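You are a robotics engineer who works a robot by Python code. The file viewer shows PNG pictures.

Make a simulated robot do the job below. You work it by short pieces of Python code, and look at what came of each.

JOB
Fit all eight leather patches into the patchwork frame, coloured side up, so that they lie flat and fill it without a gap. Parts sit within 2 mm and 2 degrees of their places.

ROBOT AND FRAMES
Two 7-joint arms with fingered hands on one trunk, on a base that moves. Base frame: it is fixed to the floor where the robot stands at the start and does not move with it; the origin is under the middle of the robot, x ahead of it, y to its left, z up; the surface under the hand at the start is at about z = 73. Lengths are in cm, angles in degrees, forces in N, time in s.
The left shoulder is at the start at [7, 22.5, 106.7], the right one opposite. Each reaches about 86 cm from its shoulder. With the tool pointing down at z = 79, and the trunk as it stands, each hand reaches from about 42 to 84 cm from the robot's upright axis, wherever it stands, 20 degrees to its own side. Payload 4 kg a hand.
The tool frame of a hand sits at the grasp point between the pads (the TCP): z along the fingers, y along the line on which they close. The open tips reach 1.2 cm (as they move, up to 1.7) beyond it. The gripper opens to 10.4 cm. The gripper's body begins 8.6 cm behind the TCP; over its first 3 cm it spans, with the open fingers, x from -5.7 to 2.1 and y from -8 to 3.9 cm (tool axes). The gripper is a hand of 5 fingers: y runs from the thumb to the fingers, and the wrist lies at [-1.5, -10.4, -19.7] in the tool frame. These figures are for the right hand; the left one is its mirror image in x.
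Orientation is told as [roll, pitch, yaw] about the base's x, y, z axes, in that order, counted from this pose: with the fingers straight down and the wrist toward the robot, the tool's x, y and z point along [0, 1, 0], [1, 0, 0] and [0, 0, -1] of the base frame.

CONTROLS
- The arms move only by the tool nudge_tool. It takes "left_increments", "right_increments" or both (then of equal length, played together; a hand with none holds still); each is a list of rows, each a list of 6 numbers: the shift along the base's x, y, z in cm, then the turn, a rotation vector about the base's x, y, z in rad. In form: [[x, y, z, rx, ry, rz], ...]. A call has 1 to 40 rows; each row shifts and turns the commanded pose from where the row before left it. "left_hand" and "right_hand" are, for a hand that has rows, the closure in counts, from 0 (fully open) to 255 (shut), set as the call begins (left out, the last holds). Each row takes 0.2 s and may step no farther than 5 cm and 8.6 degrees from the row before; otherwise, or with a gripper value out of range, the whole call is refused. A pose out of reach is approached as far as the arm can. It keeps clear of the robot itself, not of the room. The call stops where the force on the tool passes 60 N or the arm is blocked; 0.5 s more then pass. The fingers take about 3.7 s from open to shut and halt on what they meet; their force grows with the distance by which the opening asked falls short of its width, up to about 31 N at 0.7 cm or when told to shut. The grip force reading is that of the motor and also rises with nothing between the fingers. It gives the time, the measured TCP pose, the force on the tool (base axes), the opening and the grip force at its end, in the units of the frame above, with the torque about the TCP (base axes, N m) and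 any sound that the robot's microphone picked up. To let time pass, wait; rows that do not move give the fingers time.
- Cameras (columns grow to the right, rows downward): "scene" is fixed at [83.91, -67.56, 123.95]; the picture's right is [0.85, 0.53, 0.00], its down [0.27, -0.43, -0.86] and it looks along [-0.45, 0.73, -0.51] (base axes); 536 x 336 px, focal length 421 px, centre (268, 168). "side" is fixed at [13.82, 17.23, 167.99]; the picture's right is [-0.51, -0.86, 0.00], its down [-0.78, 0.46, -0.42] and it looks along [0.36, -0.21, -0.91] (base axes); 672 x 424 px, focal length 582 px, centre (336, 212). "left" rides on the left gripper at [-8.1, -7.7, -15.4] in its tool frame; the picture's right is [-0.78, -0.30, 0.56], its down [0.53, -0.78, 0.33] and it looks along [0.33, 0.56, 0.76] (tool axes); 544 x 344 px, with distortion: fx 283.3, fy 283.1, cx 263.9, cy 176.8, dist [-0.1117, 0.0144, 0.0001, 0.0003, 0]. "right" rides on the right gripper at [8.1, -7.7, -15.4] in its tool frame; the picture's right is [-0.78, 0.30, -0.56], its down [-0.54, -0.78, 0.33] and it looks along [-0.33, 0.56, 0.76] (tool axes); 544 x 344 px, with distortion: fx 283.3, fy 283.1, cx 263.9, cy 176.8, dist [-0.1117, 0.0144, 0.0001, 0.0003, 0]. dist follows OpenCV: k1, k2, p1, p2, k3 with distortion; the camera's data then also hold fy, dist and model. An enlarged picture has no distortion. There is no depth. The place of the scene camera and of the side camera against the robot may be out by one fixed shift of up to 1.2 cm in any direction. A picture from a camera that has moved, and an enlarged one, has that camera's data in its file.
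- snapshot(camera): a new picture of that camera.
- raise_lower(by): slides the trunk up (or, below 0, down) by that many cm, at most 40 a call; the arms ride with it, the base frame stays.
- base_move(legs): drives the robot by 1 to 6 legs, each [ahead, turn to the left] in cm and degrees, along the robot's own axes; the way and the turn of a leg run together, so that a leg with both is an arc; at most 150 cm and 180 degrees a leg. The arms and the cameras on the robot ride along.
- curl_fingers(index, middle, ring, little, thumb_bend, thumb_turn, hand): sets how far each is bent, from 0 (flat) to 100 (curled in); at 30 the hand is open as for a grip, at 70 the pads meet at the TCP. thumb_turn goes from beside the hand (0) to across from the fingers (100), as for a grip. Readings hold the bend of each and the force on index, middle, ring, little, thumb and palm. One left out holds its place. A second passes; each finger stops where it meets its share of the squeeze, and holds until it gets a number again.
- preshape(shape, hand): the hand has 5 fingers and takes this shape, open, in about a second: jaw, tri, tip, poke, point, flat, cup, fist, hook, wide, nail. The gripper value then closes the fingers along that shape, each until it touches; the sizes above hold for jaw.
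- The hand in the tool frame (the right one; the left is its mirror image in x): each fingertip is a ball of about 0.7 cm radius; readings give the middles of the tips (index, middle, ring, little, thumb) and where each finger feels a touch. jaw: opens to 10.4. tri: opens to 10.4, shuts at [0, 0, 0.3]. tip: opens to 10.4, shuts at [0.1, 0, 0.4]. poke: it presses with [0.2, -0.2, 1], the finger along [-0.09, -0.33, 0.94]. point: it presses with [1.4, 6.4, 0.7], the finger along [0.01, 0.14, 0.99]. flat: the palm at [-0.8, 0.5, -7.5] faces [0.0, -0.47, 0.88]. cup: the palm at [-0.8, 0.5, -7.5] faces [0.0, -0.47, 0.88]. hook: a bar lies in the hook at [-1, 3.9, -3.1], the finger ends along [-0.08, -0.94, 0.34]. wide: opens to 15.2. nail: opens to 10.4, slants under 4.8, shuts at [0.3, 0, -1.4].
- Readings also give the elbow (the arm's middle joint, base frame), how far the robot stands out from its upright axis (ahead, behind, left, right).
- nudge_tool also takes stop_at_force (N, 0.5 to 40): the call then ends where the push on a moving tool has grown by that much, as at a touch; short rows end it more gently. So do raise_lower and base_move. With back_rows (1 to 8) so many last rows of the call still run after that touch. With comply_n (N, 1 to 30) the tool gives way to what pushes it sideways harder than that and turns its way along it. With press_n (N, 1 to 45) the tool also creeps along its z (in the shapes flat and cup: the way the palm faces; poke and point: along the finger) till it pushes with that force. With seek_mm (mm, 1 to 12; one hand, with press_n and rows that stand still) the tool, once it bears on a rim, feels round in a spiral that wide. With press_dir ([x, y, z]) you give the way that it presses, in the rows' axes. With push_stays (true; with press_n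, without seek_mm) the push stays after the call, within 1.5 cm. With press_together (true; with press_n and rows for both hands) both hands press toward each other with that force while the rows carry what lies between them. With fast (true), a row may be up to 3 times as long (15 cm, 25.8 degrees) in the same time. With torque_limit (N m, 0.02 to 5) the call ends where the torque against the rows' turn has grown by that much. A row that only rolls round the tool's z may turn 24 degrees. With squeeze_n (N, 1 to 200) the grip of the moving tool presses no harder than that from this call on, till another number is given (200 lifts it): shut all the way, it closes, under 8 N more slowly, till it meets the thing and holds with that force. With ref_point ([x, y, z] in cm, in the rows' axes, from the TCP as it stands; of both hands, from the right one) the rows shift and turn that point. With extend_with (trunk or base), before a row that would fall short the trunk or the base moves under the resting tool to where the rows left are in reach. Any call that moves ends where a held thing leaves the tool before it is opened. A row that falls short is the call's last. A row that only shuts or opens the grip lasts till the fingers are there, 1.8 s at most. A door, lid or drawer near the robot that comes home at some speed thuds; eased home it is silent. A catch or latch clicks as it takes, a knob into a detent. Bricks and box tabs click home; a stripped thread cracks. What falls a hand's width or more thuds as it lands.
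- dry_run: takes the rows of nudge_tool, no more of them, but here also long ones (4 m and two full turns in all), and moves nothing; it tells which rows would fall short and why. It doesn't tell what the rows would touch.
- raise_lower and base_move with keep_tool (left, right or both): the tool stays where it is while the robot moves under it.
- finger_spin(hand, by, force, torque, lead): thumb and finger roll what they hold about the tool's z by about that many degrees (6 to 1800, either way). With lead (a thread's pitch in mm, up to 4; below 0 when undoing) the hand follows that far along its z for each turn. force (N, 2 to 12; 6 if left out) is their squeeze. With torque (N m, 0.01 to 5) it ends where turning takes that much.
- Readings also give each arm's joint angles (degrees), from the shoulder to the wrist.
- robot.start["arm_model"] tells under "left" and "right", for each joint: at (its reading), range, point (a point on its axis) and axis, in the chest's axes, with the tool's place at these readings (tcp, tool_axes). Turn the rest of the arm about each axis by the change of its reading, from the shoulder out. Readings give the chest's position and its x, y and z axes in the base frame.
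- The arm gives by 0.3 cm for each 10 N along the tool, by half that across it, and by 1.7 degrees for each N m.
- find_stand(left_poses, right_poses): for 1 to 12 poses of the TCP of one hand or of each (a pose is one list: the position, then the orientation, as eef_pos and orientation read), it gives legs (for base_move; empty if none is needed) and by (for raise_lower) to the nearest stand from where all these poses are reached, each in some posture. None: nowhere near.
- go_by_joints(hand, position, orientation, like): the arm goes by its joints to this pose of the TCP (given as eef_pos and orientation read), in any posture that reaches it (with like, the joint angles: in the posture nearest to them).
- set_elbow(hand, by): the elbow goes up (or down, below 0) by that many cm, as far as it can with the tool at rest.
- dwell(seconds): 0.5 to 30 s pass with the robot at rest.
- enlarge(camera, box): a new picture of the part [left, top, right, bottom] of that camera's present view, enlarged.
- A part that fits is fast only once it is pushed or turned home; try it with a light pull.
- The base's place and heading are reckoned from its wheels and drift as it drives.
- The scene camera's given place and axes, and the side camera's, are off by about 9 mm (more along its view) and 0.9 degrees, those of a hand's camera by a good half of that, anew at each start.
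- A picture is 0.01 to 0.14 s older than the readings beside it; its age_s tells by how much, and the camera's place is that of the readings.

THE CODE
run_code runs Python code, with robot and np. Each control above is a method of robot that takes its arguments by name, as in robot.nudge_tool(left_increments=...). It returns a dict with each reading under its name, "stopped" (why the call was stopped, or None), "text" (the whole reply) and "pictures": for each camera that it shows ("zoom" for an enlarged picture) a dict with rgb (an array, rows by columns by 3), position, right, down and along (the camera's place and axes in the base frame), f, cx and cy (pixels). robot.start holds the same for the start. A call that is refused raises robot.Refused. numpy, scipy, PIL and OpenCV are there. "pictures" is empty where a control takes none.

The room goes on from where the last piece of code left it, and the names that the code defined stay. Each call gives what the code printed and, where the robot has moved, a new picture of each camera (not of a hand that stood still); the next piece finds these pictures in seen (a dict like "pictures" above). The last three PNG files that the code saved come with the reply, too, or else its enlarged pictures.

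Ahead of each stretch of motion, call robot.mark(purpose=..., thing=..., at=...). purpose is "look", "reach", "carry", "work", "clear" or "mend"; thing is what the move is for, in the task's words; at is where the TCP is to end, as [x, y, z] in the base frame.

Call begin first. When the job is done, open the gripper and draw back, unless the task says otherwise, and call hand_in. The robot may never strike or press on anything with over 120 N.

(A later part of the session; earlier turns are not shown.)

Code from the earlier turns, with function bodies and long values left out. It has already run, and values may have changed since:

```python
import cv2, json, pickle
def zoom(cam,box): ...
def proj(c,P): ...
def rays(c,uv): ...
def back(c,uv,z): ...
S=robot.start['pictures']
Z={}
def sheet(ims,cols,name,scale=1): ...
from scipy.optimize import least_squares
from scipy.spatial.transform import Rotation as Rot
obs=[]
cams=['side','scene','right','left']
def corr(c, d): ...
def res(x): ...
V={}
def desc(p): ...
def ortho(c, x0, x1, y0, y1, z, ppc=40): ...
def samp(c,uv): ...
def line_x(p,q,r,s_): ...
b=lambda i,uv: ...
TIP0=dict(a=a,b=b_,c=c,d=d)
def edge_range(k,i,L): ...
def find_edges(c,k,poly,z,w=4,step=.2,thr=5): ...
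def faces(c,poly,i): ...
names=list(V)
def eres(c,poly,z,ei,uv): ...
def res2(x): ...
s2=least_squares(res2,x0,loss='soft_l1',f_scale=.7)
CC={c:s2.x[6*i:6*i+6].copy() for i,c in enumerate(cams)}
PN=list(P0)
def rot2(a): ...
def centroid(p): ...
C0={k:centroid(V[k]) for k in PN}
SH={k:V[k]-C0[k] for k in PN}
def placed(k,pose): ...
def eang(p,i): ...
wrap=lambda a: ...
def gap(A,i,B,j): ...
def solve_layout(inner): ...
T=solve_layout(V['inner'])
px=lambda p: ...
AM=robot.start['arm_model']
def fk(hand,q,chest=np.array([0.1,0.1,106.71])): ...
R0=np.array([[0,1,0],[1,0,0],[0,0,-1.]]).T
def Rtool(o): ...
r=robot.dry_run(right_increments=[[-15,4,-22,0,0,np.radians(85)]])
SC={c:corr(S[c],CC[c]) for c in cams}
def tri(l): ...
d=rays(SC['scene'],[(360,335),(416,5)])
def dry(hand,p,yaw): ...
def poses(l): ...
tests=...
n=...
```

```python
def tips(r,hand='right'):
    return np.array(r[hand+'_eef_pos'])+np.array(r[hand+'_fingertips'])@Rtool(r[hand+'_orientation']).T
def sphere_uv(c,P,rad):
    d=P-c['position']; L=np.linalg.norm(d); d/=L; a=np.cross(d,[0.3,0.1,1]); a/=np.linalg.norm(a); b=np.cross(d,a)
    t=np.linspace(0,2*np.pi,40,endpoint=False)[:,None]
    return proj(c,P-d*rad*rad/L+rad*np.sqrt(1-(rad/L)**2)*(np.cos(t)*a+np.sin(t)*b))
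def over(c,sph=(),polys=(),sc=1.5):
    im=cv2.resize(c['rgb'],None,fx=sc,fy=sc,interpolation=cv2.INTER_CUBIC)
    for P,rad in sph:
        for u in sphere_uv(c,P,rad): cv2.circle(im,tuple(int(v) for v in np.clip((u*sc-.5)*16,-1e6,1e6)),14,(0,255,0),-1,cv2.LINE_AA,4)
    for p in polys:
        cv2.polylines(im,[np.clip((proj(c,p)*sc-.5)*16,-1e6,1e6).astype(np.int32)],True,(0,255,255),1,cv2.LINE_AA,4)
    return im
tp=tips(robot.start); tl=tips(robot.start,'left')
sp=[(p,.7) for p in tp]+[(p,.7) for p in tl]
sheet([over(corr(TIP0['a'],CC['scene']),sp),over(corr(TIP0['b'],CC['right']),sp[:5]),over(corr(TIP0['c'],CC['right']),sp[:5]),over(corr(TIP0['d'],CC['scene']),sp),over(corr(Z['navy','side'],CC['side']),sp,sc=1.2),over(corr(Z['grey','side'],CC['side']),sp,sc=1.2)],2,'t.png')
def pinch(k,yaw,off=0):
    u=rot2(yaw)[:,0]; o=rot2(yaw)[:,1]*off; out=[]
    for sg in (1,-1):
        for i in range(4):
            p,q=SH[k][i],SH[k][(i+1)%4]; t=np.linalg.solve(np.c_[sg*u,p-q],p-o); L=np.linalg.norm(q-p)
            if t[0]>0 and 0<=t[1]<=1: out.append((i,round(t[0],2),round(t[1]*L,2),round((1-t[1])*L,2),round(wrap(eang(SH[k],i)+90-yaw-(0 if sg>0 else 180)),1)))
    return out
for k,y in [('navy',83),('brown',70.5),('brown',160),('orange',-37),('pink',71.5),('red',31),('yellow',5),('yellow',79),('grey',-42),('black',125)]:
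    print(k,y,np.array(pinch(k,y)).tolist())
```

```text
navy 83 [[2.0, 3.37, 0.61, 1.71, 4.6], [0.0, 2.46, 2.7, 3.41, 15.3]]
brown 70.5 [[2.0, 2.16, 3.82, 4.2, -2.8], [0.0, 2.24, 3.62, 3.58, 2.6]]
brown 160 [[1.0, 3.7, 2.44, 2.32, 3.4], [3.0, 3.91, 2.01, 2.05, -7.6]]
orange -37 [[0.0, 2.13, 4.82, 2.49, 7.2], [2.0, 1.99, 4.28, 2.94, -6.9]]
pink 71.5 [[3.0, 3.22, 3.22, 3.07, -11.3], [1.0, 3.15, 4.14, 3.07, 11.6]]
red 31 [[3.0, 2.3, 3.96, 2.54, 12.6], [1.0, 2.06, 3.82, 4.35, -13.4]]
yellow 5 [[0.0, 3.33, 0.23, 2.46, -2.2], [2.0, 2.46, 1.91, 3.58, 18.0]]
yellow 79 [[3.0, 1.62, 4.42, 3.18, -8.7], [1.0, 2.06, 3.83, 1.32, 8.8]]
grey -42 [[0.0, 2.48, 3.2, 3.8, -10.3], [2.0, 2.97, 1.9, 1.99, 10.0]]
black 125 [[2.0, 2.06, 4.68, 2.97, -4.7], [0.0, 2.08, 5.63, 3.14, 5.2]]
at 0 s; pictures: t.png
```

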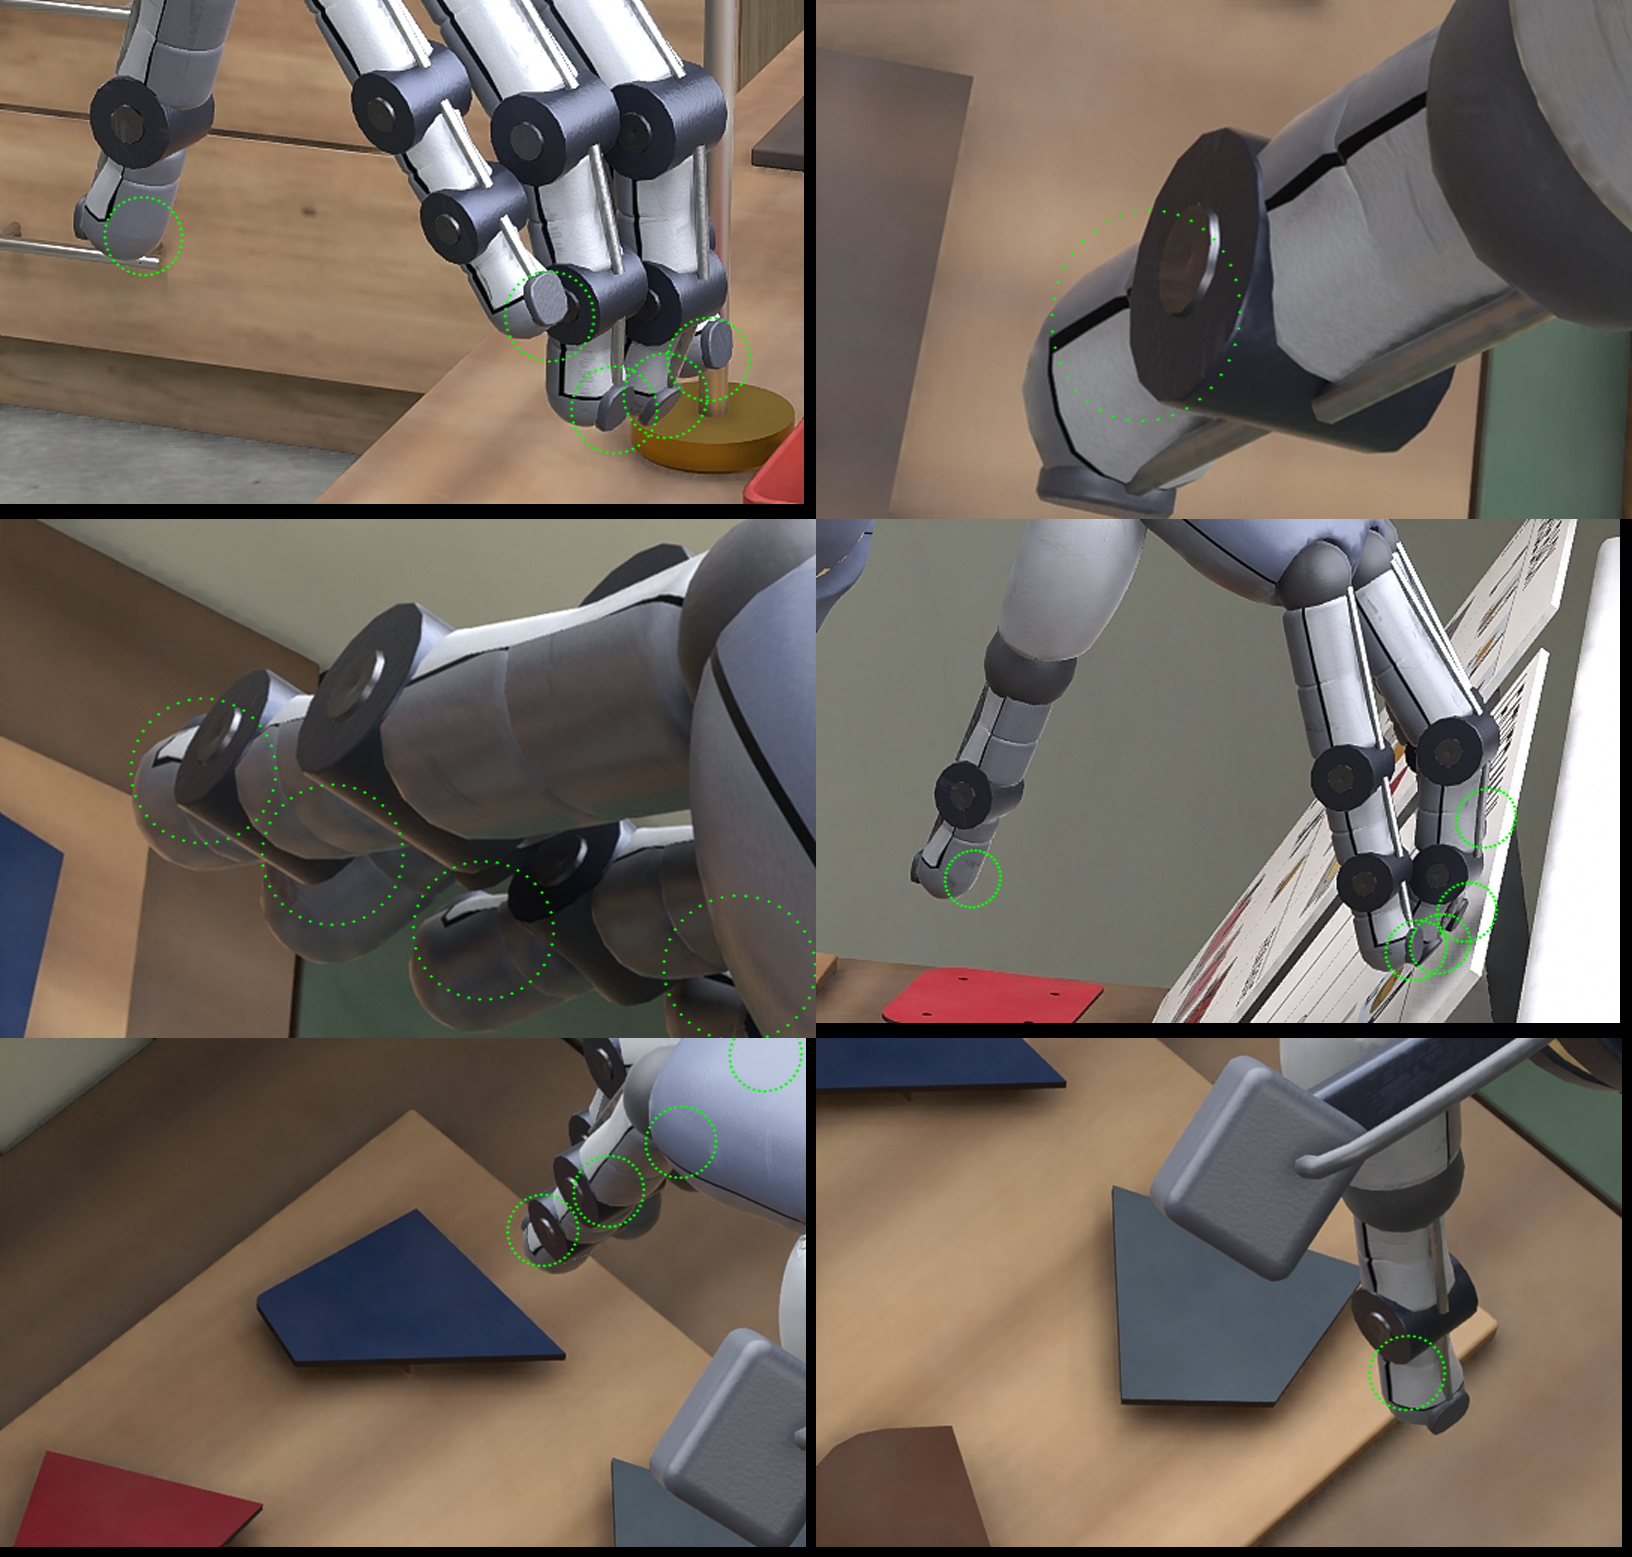

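```python
TO=[('scene',TIP0['a'],tp[4],(124/1.5,218/1.5)),('scene',TIP0['a'],tp[2],(587/1.5,385/1.5)),('scene',TIP0['a'],tp[3],(527/1.5,297/1.5)),
('right',TIP0['b'],tp[4],(319/1.5,380/1.5)),('right',TIP0['c'],tp[0],(205/1.5,278/1.5)),('right',TIP0['c'],tp[1],(334/1.5,374/1.5)),('right',TIP0['c'],tp[2],(478/1.5,445/1.5)),
('scene',TIP0['d'],tl[4],(130/1.5,350/1.5)),('scene',TIP0['d'],tl[0],(572/1.5,422/1.5)),('side',Z['navy','side'],tp[0],(556/1.2,200/1.2)),('side',Z['grey','side'],tp[4],(606/1.2,349/1.2))]
def res3(x):
    r=[res2(x)]
    n=names.index('black')
    for cam,c,k,uv in obs:
        if k[0]=='black' and k[1] in (1,2):
            i=cams.index(cam); r.append(.5*(proj(corr(c,x[6*i:6*i+6]),np.r_[x[26+8*n+2*k[1]:][:2],x[24]])[0]-uv-.5))
    for cam,c,P,uv in TO:
        i=cams.index(cam); r.append((proj(corr(c,x[6*i:6*i+6]),P)[0]-uv)/c['f']*((P-c['position'])@c['along'])/.07)
    return np.concatenate(r)
x0=np.r_[s2.x[:26],np.concatenate([V[k].ravel() for k in names])]
s3=least_squares(res3,x0,loss='soft_l1',f_scale=1.5)
print(np.round(s3.x[:24].reshape(4,6),2),s3.x[24:26],s3.fun[-22:].round(1))
print(np.sqrt(np.diag(np.linalg.inv(s3.jac.T@s3.jac)))[:30].round(2))
CC={c:s3.x[6*i:6*i+6].copy() for i,c in enumerate(cams)}; ZP,ZF=s3.x[24:26]
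for n,k in enumerate(names): V[k]=s3.x[26+8*n:34+8*n].reshape(4,2).copy(); print(k,V[k].round(2).tolist(),*desc(V[k]))
C0={k:centroid(V[k]) for k in PN}; SH={k:V[k]-C0[k] for k in PN}; T=solve_layout(V['inner'])
for k in PN: print(k,C0[k].round(2),T[k].round(2))
def ik(hand,p,yaw,dz,q0):
    lim=np.array(AM[hand]['range']); Rt=Rtool([0,0,yaw]); mid=lim.mean(1); hw=(lim[:,1]-lim[:,0])/2
    def f(q):
        t,R,_,_=fk(hand,q,np.array([.1,.1,106.71+dz])); return np.r_[t-p,20*Rot.from_matrix(R@Rt.T).as_rotvec(),.1*((q-mid)/hw)**4]
    o=least_squares(f,np.clip(q0,lim[:,0]+1,lim[:,1]-1),bounds=lim.T); return o.x,np.abs(o.fun[:6]).max()
for k,y in [('navy',83),('brown',70.5),('brown',160),('orange',-37),('pink',71.5),('red',31),('yellow',8),('yellow',79),('grey',-42),('black',125)]:
    for p,yy in ((C0[k],y),(T[k][:2],y+T[k][2])):
        q,e=ik('right',np.r_[p,75.8],yy,6,np.r_[60,40,-50,100,50,-90,70-(yy%360 if yy<-150 else yy)]); print(k,round(yy),q.round(),round(e,2))
```

```text
[[-0.4   0.56 -0.54  0.31 -0.45  0.08]
 [-0.71  1.16  0.04 -0.03  0.74 -0.15]
 [ 0.02 -0.35  0.34 -0.1  -0.17 -0.09]
 [-0.28 -0.39  0.35  0.17 -0.06 -0.16]] [75.01631639 74.37317524] [ 0.1  0.3  0.3  0.8 -0.8 -0.4  0.3 -0.1 -0.6  0.8 -0.4 -0.9  0.9 -0.3
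  1.1  0.1 -0.2 -0.6  0.4  1.4 -0.1 -0.7]
[0.13 0.1  0.23 0.05 0.07 0.09 0.13 0.06 0.19 0.02 0.09 0.05 0.04 0.04
 0.06 0.08 0.06 0.08 0.14 0.18 0.13 0.2  0.21 0.15 0.09 0.09 0.04 0.06
 0.05 0.05]
black [[55.64, -0.45], [48.9, -6.14], [44.84, -3.07], [51.49, 0.82]] L [8.83 5.09 7.71 4.34] ang [ 57.2 102.7  67.4 132.7] A -34.23
brown [[55.56, -17.04], [48.61, -14.92], [49.99, -10.32], [57.46, -13.41]] L [7.27 4.8  8.09 4.1 ] ang [100.7  90.2  84.3  84.8] A -33.95
grey [[59.56, -24.66], [53.97, -28.97], [51.91, -24.57], [53.99, -21.25]] L [7.06 4.86 3.92 6.53] ang [ 69.1  77.5 122.8  90.6] A -29.54
navy [[69.03, -24.53], [62.93, -25.42], [66.45, -19.06], [68.78, -19.16]] L [6.16 7.26 2.33 5.37] ang [ 95.6  52.8 116.5  95.1] A -24.06
orange [[51.67, 11.99], [48.0, 5.6], [42.94, 7.18], [48.0, 12.41]] L [7.37 5.3  7.28 3.69] ang [ 66.7 102.5  63.4 127.4] A -29.74
outer [[41.33, -0.71], [46.56, -24.03], [29.42, -27.87], [24.23, -4.55]] L [23.9  17.56 23.89 17.52] ang [90.  90.  89.9 90.1] A -419.06
pink [[65.1, 1.67], [64.51, -3.39], [57.29, -2.51], [59.59, 4.82]] L [5.09 7.27 7.68 6.35] ang [113.1  89.7  79.5  77.6] A -42.33
red [[67.41, -11.89], [63.04, -15.96], [60.55, -8.1], [62.89, -7.13]] L [5.97 8.24 2.53 6.56] ang [ 89.4  64.6  95.  111. ] A -30.01
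yellow [[62.33, 12.0], [62.46, 9.3], [57.26, 9.51], [55.11, 14.61]] L [2.71 5.2  5.54 7.68] ang [112.6  85.  115.1  47.3] A -22.64
inner [[40.1, -4.23], [43.96, -21.38], [30.92, -25.53], [26.58, -6.03]] L [17.57 13.68 19.98 13.64] ang [95.1 95.  84.9 85. ] A -255.54
[0.07349904 0.06824204] 0.012901909979350396 0.004653620878011305
yellow [58.99 11.49] [  30.45   -7.66 -170.03]
pink [61.38  0.13] [ 32.29 -17.03  30.  ]
red [ 63.66 -11.22] [  36.44   -6.83 -100.01]
navy [ 66.64 -22.46] [ 40.13 -20.12 -74.97]
orange [47.54  9.07] [ 39.41 -15.95 120.02]
black [50.1  -2.39] [ 31.73 -11.68 -40.07]
brown [ 52.82 -13.85] [  34.24  -22.11 -139.96]
grey [ 55.15 -24.95] [ 39.02 -10.98  65.02]
navy 83 [ 66.  21. -56.  28.  95. -77. -88.] 0.0
navy 8 [ 33.  63. -68. 134.  19. -68.  68.] 0.0
brown 70 [ 49.  43. -62.  93.  81. -57. -34.] 0.0
brown -69 [  75.   40. -115.  132.   51. -110.  169.] 0.0
brown 160 [  76.   19.  -97.   53.  116.  -95. -128.] 0.0
brown 20 [ 14.  74. -55. 141.  17. -55.  57.] 0.0
orange -37 [  77.   -9. -107.   82.   52.  -98.  133.] 0.0
orange 83 [ 38.  59. -60. 117.  83. -55. -39.] 0.0
pink 72 [ 61.  16. -68.  64.  80. -57. -36.] 0.0
pink 102 [ 36.  64. -63. 124.  90. -59. -56.] 0.0
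red 31 [ 55.  31. -65.  80.  51. -54.  15.] 0.0
red -69 [  72.   13. -106.  113.   62. -115.  172.] 0.48
yellow 8 [ 65.  -1. -86.  70.  30. -70.  70.] 0.0
yellow -162 [  77.   21. -107.  106.  107.  -87. -115.] 0.0
yellow 79 [ 65.   2. -77.  53.  85. -53. -37.] 0.0
yellow -91 [  62.   22.  -94.  114.   66. -115.  172.] 3.71
grey -42 [ 69.  45. -93. 103.  35. -86. 108.] 0.0
grey 23 [ 40.  50. -75. 133.  19. -72.  59.] 0.0
black 125 [ 65.  21. -79.  71. 104. -77. -82.] 0.0
black 85 [ 33.  59. -64. 130.  68. -54. -24.] 0.0
at 0 s; pictures: none, as the robot has not moved
```

```python
from scipy.interpolate import BSpline
last=robot.start
def show(r,hand='right'):
    print('t',r['t'],'stop',r['stopped'],{k[len(hand)+1:]:v for k,v in r.items() if k.startswith(hand+'_')},'chest',r.get('chest position'))
    ex=[l for l in r['text'].split('\n') if not l.startswith(('left_','right_','t:','chest','trunk','robot x','stands'))]
    if ex: print(ex)
def cur(hand): return np.r_[last[hand+'_eef_pos'],YAW[hand]+wrap(last[hand+'_orientation'][2]-YAW[hand])]
YAW=dict(left=0.,right=0.)
def path_rows(pts,vmax=3.6,wmax=8.,ramp=3):
    """smooth B-spline through control points [x,y,z,yaw]; eased at both ends"""
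    pts=np.array(pts,float); n=len(pts); k=min(2,n-1)
    sp=BSpline(np.r_[[0]*k,np.linspace(0,1,n-k+1),[1]*k],pts,k); P=sp(np.linspace(0,1,600)); d=np.diff(P,axis=0)
    cost=np.r_[0,np.cumsum(np.maximum(np.linalg.norm(d[:,:3],axis=1)/vmax,np.abs(d[:,3])/wmax)+1e-9)]
    for m in range(1,200):
        i=np.arange(m); w=np.minimum(1,np.minimum(i+.7,m-i-.3)/(ramp+.2))
        if w.sum()>=cost[-1]: break
    cc=np.r_[0,np.cumsum(w)]/w.sum()*cost[-1]
    Q=np.c_[[np.interp(cc,cost,P[:,j]) for j in range(4)]].T; d=np.diff(Q,axis=0)
    return [[float(a[0]),float(a[1]),float(a[2]),0.,0.,float(np.radians(a[3]))] for a in d]
def run(hand,rows,grip=None,quiet=False,**kw):
    global last
    a={hand+'_increments':rows}
    if grip is not None: a[hand+'_hand']=int(round(grip))
    r=robot.nudge_tool(**a,**kw); last=r; YAW[hand]+=np.degrees(sum(x[5] for x in rows))
    if not quiet or r['stopped']: show(r,hand)
    return r
def go(hand,wps,grip=None,vmax=3.6,wmax=8.,ramp=3,**kw):
    rows=path_rows([cur(hand)]+list(wps),vmax,wmax,ramp)
    t=robot.dry_run(**{hand+'_increments':rows})['text']
    if not t.startswith('every'): raise RuntimeError(t)
    return run(hand,rows,grip,**kw)
cnt=lambda w:255*(1-w/10.4)
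def grip_pt(k,yaw):
    a=pinch(k,yaw); return C0[k]+rot2(yaw)[:,0]*(a[0][1]-a[1][1])/2, a[0][1]+a[1][1]
g,w=grip_pt('navy',83); print(g,w)
robot.mark(purpose='reach',thing='navy leather patch',at=[float(g[0]),float(g[1]),75.5])
last=robot.raise_lower(by=6,keep_tool='right'); show(last)
last=robot.preshape(shape='tip',hand='right'); show(last)
r=go('right',[[g[0]-2,g[1],84,75],[*g,78,83]],grip=cnt(w+1.4))
```

```text
[ 66.70070977 -22.0044801 ] 5.88
t 1.6 stop None {'eef_pos': [46.56, -16.11, 99.51], 'orientation': [-0.2, 0.0, -0.1], 'ft_force': [-0.9, 0.6, 0.6], 'ft_torque': [0.01, -0.01, -0.06], 'opening': 10.36, 'grasp_force': 0.0, 'shape': 'jaw', 'bend': [30.0, 30.0, 30.0, 30.0, 30.0, 97.0], 'finger forces': [0.0, 0.0, 0.0, 0.1, 0.0, 0.0], 'fingertips': [[0.64, 5.75, 0.34], [-1.05, 5.91, 0.4], [-2.79, 5.98, 0.05], [-4.33, 5.72, -1.99], [0.0, -5.91, 0.2]], 'joint angles': [95.7, 52.4, -82.1, 130.9, 64.5, -89.3, 77.4], 'elbow': [28.7, -47.17, 115.22]} chest [-0.05, 0.04, 112.67]
t 2.5 stop None {'eef_pos': [46.65, -16.08, 99.58], 'orientation': [-0.2, 0.0, -0.1], 'ft_force': [0.1, 0.2, -0.7], 'ft_torque': [-0.02, 0.01, 0.04], 'opening': 9.75, 'grasp_force': 0.1, 'shape': 'tip', 'bend': [31.0, 90.0, 93.0, 93.0, 30.0, 97.0], 'finger forces': [0.0, 0.1, 0.1, 0.0, 0.0, 0.0], 'fingertips': [[0.02, 5.84, 0.26], [-0.93, -0.31, -4.21], [-2.57, -0.72, -5.15], [-3.57, -0.89, -5.76], [0.0, -5.91, 0.2]], 'joint angles': [95.8, 52.4, -82.1, 130.9, 64.6, -89.4, 77.4], 'elbow': [28.7, -47.17, 115.22]} chest [-0.05, 0.04, 112.67]
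t 6.1 stop None {'eef_pos': [66.61, -21.96, 77.85], 'orientation': [0.1, -0.1, 83.2], 'ft_force': [-0.3, 0.6, -0.6], 'ft_torque': [-0.02, -0.01, -0.03], 'opening': 6.92, 'grasp_force': 0.1, 'shape': 'tip', 'bend': [42.0, 93.0, 95.0, 96.0, 43.0, 100.0], 'finger forces': [0.0, 0.0, 0.1, 0.0, 0.0, 0.0], 'fingertips': [[0.01, 4.34, 0.43], [-0.8, -0.43, -4.75], [-2.54, -0.73, -5.38], [-3.57, -0.84, -6.18], [-0.02, -4.39, 0.23]], 'joint angles': [71.8, 24.6, -75.4, 32.6, 112.8, -73.6, -85.0], 'elbow': [36.47, -34.46, 103.54]} chest [0.03, -0.14, 112.83]
["right joints allow a turn about the tool's z of: [190.0, 0.0]"]
at 6 s; pictures: scene, right, left, side
```

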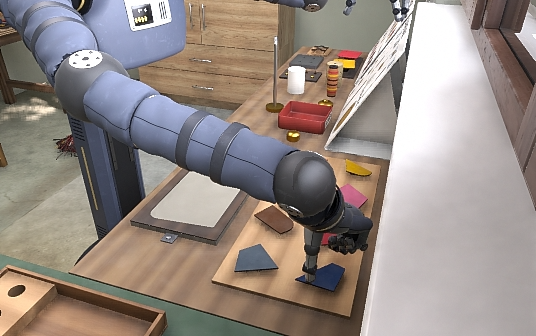

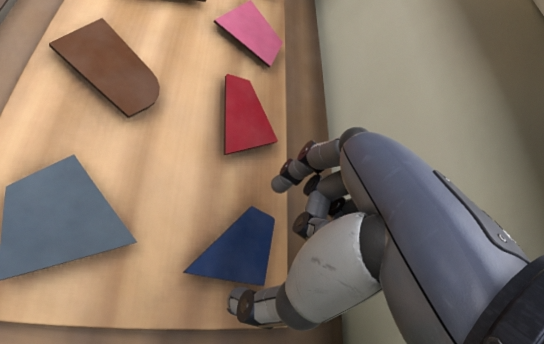

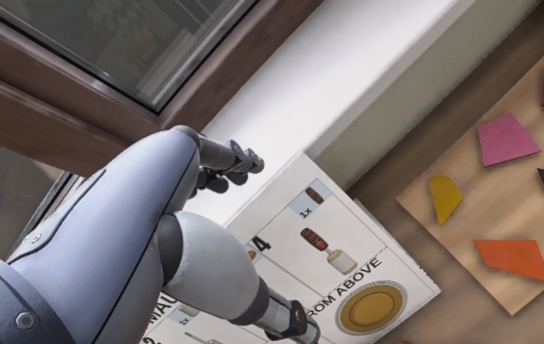

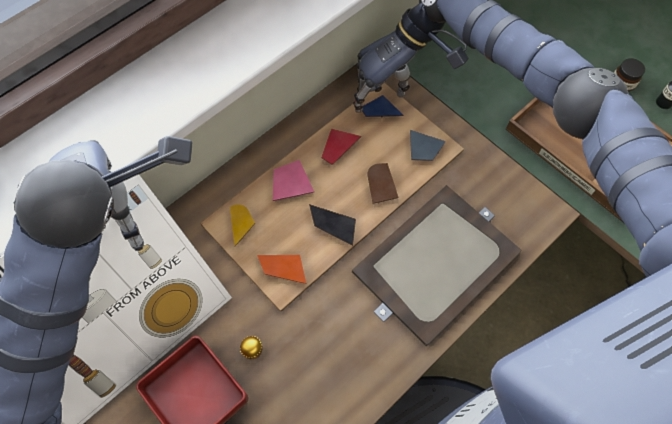

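```python
def zat(cam,P,hw,base=None):
    """enlarged picture around a world point"""
    b=base if base is not None else robot.snapshot(camera=cam)['pictures'][cam]
    H,W=b['rgb'].shape[:2]; u=proj(corr(b,CC[cam]),P)[0]; hh=hw*H/W; u=np.clip(u,[hw,hh],[W-hw,H-hh])
    return zoom(cam,[int(u[0]-hw),int(u[1]-hh),int(u[0]+hw),int(u[1]+hh)])
p3=lambda p,z:np.c_[p,np.broadcast_to(z,len(p))]
def locate(pics,d0,objs,ws=(10,4,2.5),verbose=True):
    d=d0.copy()
    for w in ws:
        E=[]
        for c in pics:
            cc=corr(c,d)
            for k,p,z in objs:
                if ((p3(p,z)-cc['position'])@cc['along']).min()<3: continue
                e=find_edges(cc,k,p,z,w=w)
                if k=='black': e=[x for x in e if not faces(cc,p,x[0])]
                if e: E.append((c,p,z,np.array([x[0] for x in e]),np.array([x[1] for x in e])))
        f=lambda x:np.concatenate([eres(corr(c,x),p,z,ei,uv) for c,p,z,ei,uv in E]+[(x-d0)/.15])
        o=least_squares(f,d,loss='cauchy',f_scale=w/5); d=o.x
    if verbose: print('locate',d.round(2),'n',len(o.fun),'med',np.median(np.abs(o.fun)).round(2),'inl',(np.abs(o.fun)<1).mean().round(2))
    return d
h1=zoom('right',[0,0,330,344]); h2=zoom('right',[150,160,350,335]); h3=zoom('right',[240,155,330,212]); h4=zoom('right',[200,275,290,332])
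d=locate([h1,h2],CC['right'],[(k,V[k],ZP) for k in ('navy','red','pink','brown','grey')]); print(CC['right'].round(2))
tp=tips(last); sp=[(tp[0],.7),(tp[4],.75)]
s1=zat('side',np.r_[g,77],56); s2_=zat('scene',np.r_[g,77],45)
pl=[p3(V[k],ZP) for k in PN]
sheet([over(corr(h2,CC['right']),sp,pl),over(corr(h3,CC['right']),sp),over(corr(h4,CC['right']),sp),over(corr(s1,CC['side']),sp,pl,sc=1.2),over(corr(s2_,CC['scene']),sp,pl),over(corr(h1,d),sp,pl)],2,'t.png')
def cam_T(c): M=np.eye(4); M[:3,:3]=np.c_[c['right'],c['down'],c['along']]; M[:3,3]=c['position']; return M
M=cam_T(corr(h1,d))@np.linalg.inv(cam_T(corr(h1,CC['right'])))
print(tp[[0,4]].round(2),(tp[[0,4]]@M[:3,:3].T+M[:3,3]).round(2))
```

```text
locate [-0.06 -0.43  0.21 -0.15 -0.16 -0.12] n 637 med 0.09 inl 0.95
[ 0.02 -0.35  0.34 -0.1  -0.17 -0.09]
[[ 67.11 -17.65  77.43]
 [ 66.11 -26.32  77.61]] [[ 66.97 -17.68  77.5 ]
 [ 65.97 -26.35  77.69]]
at 6 s; pictures: t.png
```

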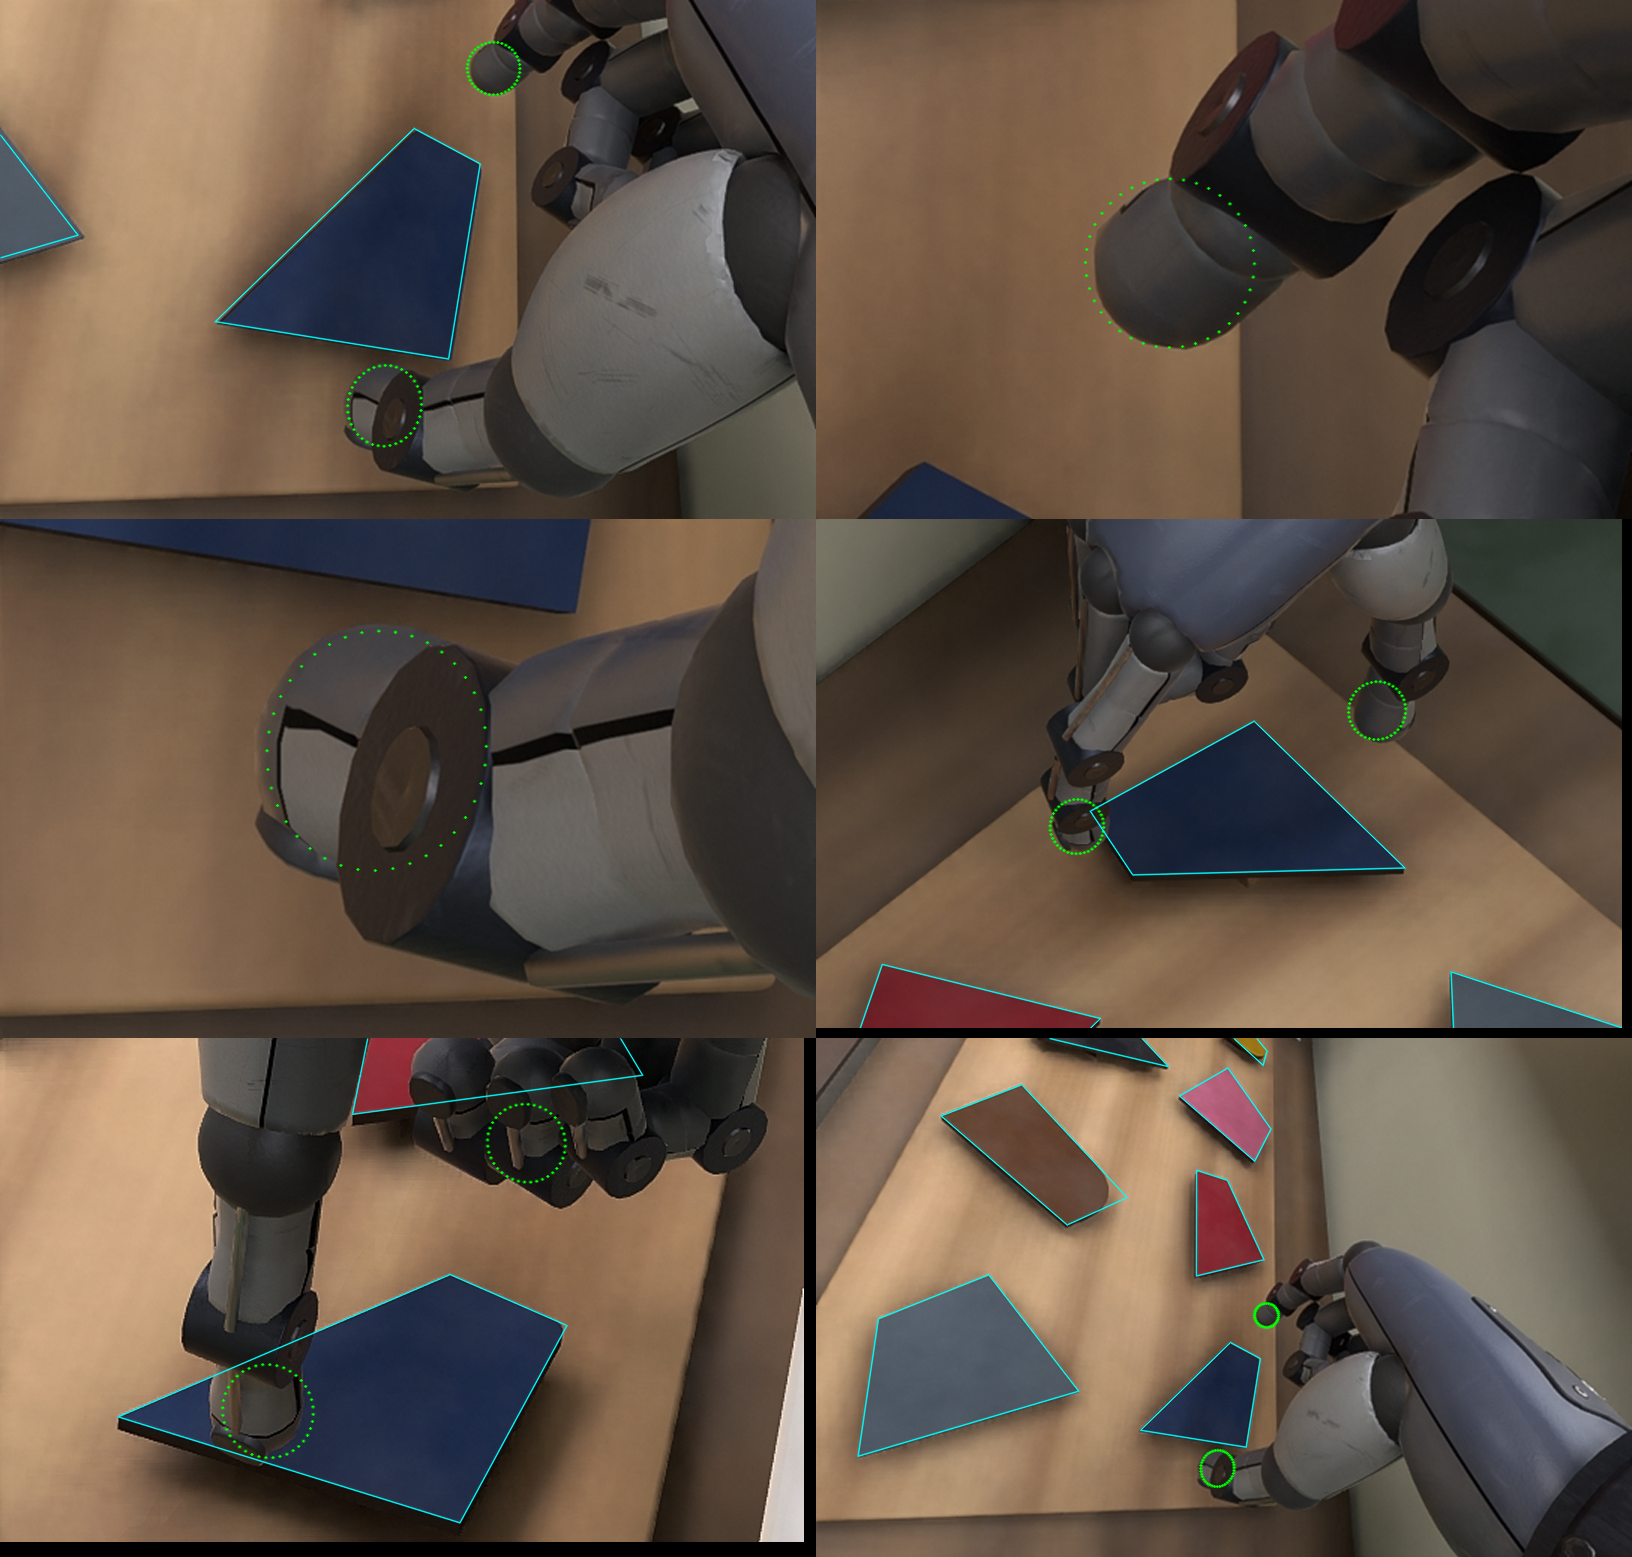

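```python
RI,RT=.68,.8
def grip_pose(k,az):
    a=pinch(k,az); u=rot2(az)[:,0]
    ci=C0[k]+u*a[0][1]+RI*rot2(az+a[0][4])[:,0]; ct=C0[k]-u*a[1][1]-RT*rot2(az+a[1][4])[:,0]
    d=ci-ct; return (ci+ct)/2, az+wrap(np.degrees(np.arctan2(d[1],d[0]))-az), np.linalg.norm(d)-RI-RT
g,yw,w=grip_pose('navy',83); print(g,yw,w)
tw=tp[[0,4]]@M[:3,:3].T+M[:3,3]
dd=np.r_[g-tw.mean(0)[:2],ZP-.02-tw[0,2],yw-83.2]; print(dd)
c_=cur('right')
r=go('right',[c_+dd*[1,1,.4,1],c_+dd],vmax=.9,ramp=2,stop_at_force=6)
h1=zoom('right',[0,0,330,344]); h2=zoom('right',[150,130,350,325])
d=locate([h1,h2],d,[(k,V[k],ZP) for k in ('navy','red','pink','brown','grey')])
def tipsw(h,d,hand='right'):
    M=cam_T(corr(h,d))@np.linalg.inv(cam_T(corr(h,CC[hand]))); return tips(last,hand)[[0,4]]@M[:3,:3].T+M[:3,3]
tw=tipsw(h1,d); print(tw.round(2),tw.mean(0)[:2]-g)
sheet([over(corr(h2,d),[(tw[0],RI),(tw[1],RT)],pl)],1,'t.png')
```

```text
[ 66.77328284 -22.06061402] 85.06633908511435 5.854318867900468
[ 0.30145154 -0.04807194 -2.50289828  1.86633909]
t 7.6 stop None {'eef_pos': [66.92, -22.02, 75.46], 'orientation': [0.2, -0.1, 84.6], 'ft_force': [0.3, 0.0, 0.2], 'ft_torque': [0.01, 0.0, 0.0], 'opening': 6.92, 'grasp_force': 0.0, 'shape': 'tip', 'bend': [42.0, 93.0, 95.0, 96.0, 43.0, 100.0], 'finger forces': [0.1, 0.0, 0.0, 0.0, 0.0, 0.1], 'fingertips': [[0.01, 4.34, 0.43], [-0.8, -0.43, -4.75], [-2.54, -0.73, -5.38], [-3.57, -0.84, -6.18], [-0.02, -4.39, 0.23]], 'joint angles': [71.1, 18.5, -74.1, 20.0, 113.0, -75.7, -93.3], 'elbow': [37.32, -31.01, 102.72]} chest [0.04, -0.12, 112.83]
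["right joints allow a turn about the tool's z of: [50.0, 0.0]"]
locate [-0.08 -0.45  0.14 -0.37 -0.21 -0.12] n 668 med 0.09 inl 0.97
[[ 67.15 -17.82  75.13]
 [ 66.34 -26.52  75.35]] [-0.02846916 -0.108557  ]
at 8 s; pictures: scene, right, side, t.png
```

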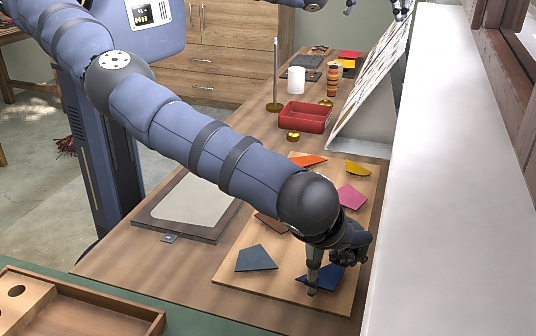

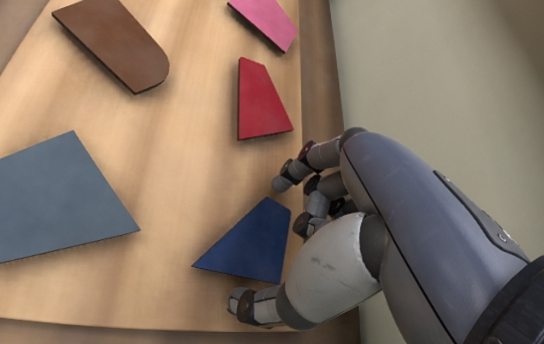

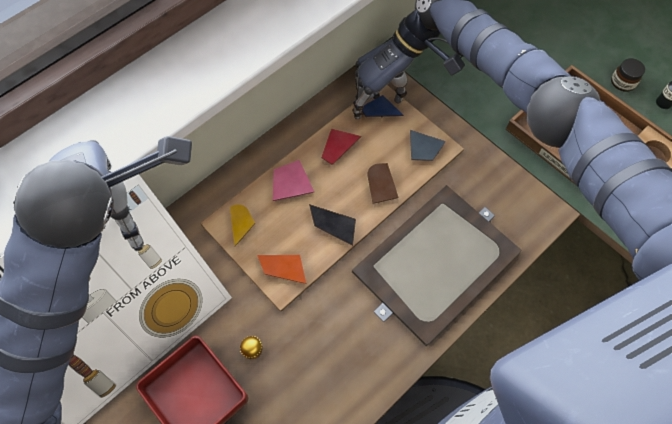

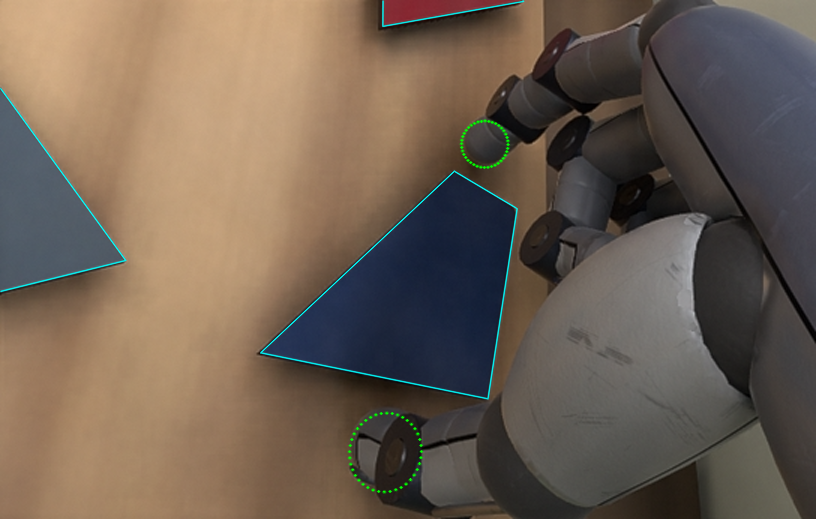

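```python
Z6=[0.]*6
r=run('right',[[0,.1,-.14,0,0,0],Z6,Z6,Z6],grip=255,squeeze_n=4)
def fit_patch(pics,k,x0,ws=(12,5,2.5),flat=None,verbose=True):
    """6-dof pose [x,y,ang,z,tilt rx,ry] of a patch from corrected pictures"""
    x=np.array(x0,float); x0=x.copy()
    for w in ws:
        P=pose3(k,x); E=[]
        for c in pics:
            e=find_edges3(c,k,P,w)
            if e: E.append((c,np.array([a[0] for a in e]),np.array([a[1] for a in e])))
        sg=np.array([1,1,10,.3,3,3.]) if not flat else np.array([1,1,10,1e-4,1e-3,1e-3])
        def f(x):
            P=pose3(k,x); return np.concatenate([eres(c,P[:,:2],P[:,2],ei,uv) for c,ei,uv in E]+[(x-x0)/sg])
        o=least_squares(f,x,loss='cauchy',f_scale=w/5,x_scale=[1,1,10,1,10,10]); x=o.x
    if verbose: print('fit',k,x.round(3),'n',len(o.fun),'med',np.median(np.abs(o.fun)).round(2),'inl',(np.abs(o.fun)<1).mean().round(2))
    return x
def pose3(k,x):
    return np.c_[SH[k]@rot2(x[2]).T,np.zeros(4)]@Rot.from_rotvec(np.radians([x[4],x[5],0])).as_matrix().T+[x[0],x[1],x[3]]
def find_edges3(c,k,P,w):
    z=P[:,2].mean(); p=back(c,proj(c,P),z)[:,:2]
    return find_edges(c,k,p,z,w=w,thr=3 if k in('black','navy') else 5)
h1=zoom('right',[0,0,330,344]); h2=zoom('right',[150,130,350,325])
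d=locate([h1,h2],d,[(k,V[k],ZP) for k in ('red','pink','brown','grey')])
s1=zat('side',np.r_[g,76],56); s2_=zat('scene',np.r_[g,76],45)
x=fit_patch([corr(h2,d)],'navy',[*C0['navy'],0,ZP,0,0])
tw=tipsw(h1,d); print(tw.round(2)); sp=[(tw[0],RI),(tw[1],RT)]
sheet([over(corr(h2,d),sp,[pose3('navy',x)]),over(corr(s2_,CC['scene']),sp,[pose3('navy',x)])],2,'t.png')
```

```text
t 8.9 stop None {'eef_pos': [66.96, -21.97, 75.53], 'orientation': [0.2, -0.1, 84.6], 'ft_force': [-1.6, -0.6, 1.6], 'mean force': [0.14, -0.15, 0.45], 'ft_torque': [-0.02, 0.02, 0.06], 'opening': 5.38, 'grasp_force': 3.8, 'shape': 'tip', 'bend': [50.0, 95.0, 97.0, 98.0, 48.0, 100.0], 'finger forces': [3.2, 0.0, 0.0, 0.1, 3.3, 0.0], 'fingertips': [[-0.02, 3.3, 0.42], [-0.86, -0.32, -5.0], [-2.5, -0.69, -5.87], [-3.57, -0.76, -6.56], [-0.01, -3.65, 0.37]], 'touch': [[-0.02, 2.74, 0.64], None, None, None, [0.05, -2.98, 0.63]], 'joint angles': [71.3, 17.7, -74.1, 18.5, 113.0, -76.0, -94.0], 'elbow': [37.6, -30.77, 102.99]} chest [0.01, -0.13, 112.83]
["right joints allow a turn about the tool's z of: [50.0, 0.0]"]
locate [-0.04 -0.43  0.17 -0.19 -0.17 -0.02] n 472 med 0.08 inl 1.0
fit navy [ 6.6679e+01 -2.2445e+01 -2.8100e-01  7.4862e+01  6.4000e-02 -1.7310e+00] n 99 med 0.37 inl 0.9
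[[ 67.16 -18.75  75.23]
 [ 66.48 -25.67  75.27]]
at 9 s; pictures: scene, right, side, t.png
```

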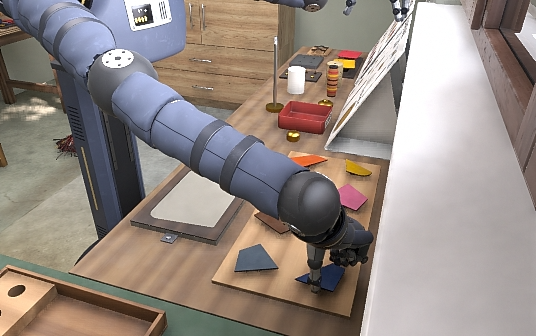

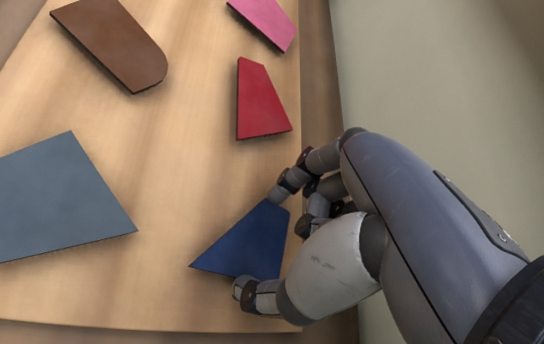

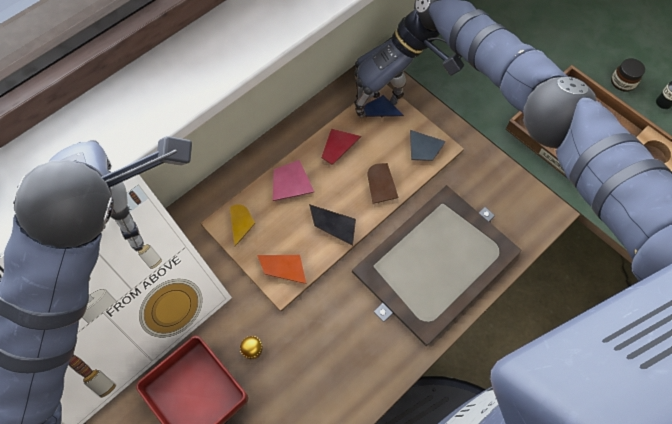

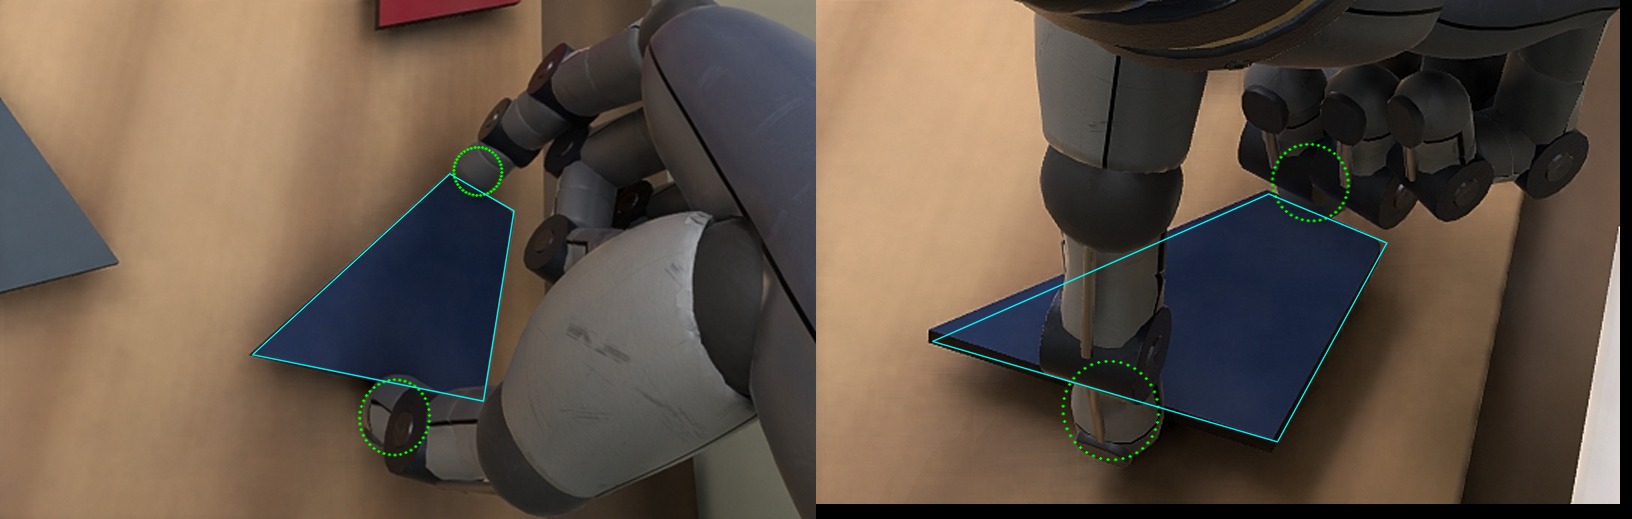

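```python
robot.mark(purpose='carry',thing='navy leather patch',at=[float(T['navy'][0]+.4),float(T['navy'][1]),75.6])
r=run('right',[[0,0,.4,0,0,0],[-.1,0,.8,0,0,0],[-.4,0,.8,0,0,0]])
h1=zoom('right',[0,0,330,344]); h2b=zoom('right',[150,130,350,325])
d=locate([h1,h2b],d,[(k,V[k],ZP) for k in ('red','pink','brown','grey')])
s1=zat('side',np.r_[g,78],56); s2_=zat('scene',np.r_[g,78],45)
# thickness from the scene pictures
for k,i in (('pink',1),('grey',0),('red',0),('navy',0),('brown',0)):
    c=corr(Z[k,'scene'],CC['scene']); p,q=V[k][i],V[k][(i+1)%4]; ts=np.linspace(.01,.08,20); zs=np.arange(.1,-.5,-.025)
    print(k,np.array([samp(c,proj(c,p3(p+ts[:,None]*(q-p),ZP+z))).mean() for z in zs]).round().astype(int))
sheet([h2['rgb'],h2b['rgb'],s1['rgb'],s2_['rgb']],2,'t.png')
```

```text
t 10.1 stop None {'eef_pos': [66.49, -22.0, 77.31], 'orientation': [0.2, 0.0, 84.6], 'ft_force': [0.2, 0.0, 0.6], 'ft_torque': [-0.02, 0.01, 0.03], 'opening': 4.53, 'grasp_force': 4.1, 'shape': 'tip', 'bend': [53.0, 98.0, 100.0, 100.0, 51.0, 100.0], 'finger forces': [2.7, 0.1, 0.1, 0.0, 3.0, 0.1], 'fingertips': [[-0.12, 2.78, 0.4], [-0.9, -0.3, -5.53], [-2.43, -0.59, -6.34], [-3.65, -0.62, -6.78], [0.0, -3.11, 0.31]], 'touch': [[-0.04, 2.37, 0.75], None, None, None, [0.37, -3.51, 1.11]], 'joint angles': [71.3, 23.4, -74.1, 30.4, 111.9, -74.8, -87.3], 'elbow': [36.63, -34.0, 103.26]} chest [0.06, -0.1, 112.83]
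["right joints allow a turn about the tool's z of: [190.0, 0.0]"]
locate [-0.06 -0.37  0.2  -0.06 -0.2  -0.1 ] n 500 med 0.08 inl 1.0
pink [129 131 136 132  87  40  28  30  31  31  31  31  31  32  32  31  26  20
  20  21  22  22  22  23]
grey [100 100 102 106  79  34  28  31  31  31  31  30  30  29  27  26  57  95
 102  98  96  95  95  95]
red [74 73 76 69 41 23 22 23 23 23 23 23 22 21 19 23 44 62 62 60 59 59 58 57]
navy [60 59 60 60 43 24 21 22 22 22 22 22 22 22 22 21 24 26 26 26 27 27 27 28]
brown [77 79 81 77 57 37 33 34 36 35 35 35 35 34 34 34 35 36 37 38 38 39 40 40]
at 10 s; pictures: scene, right, side, t.png
```

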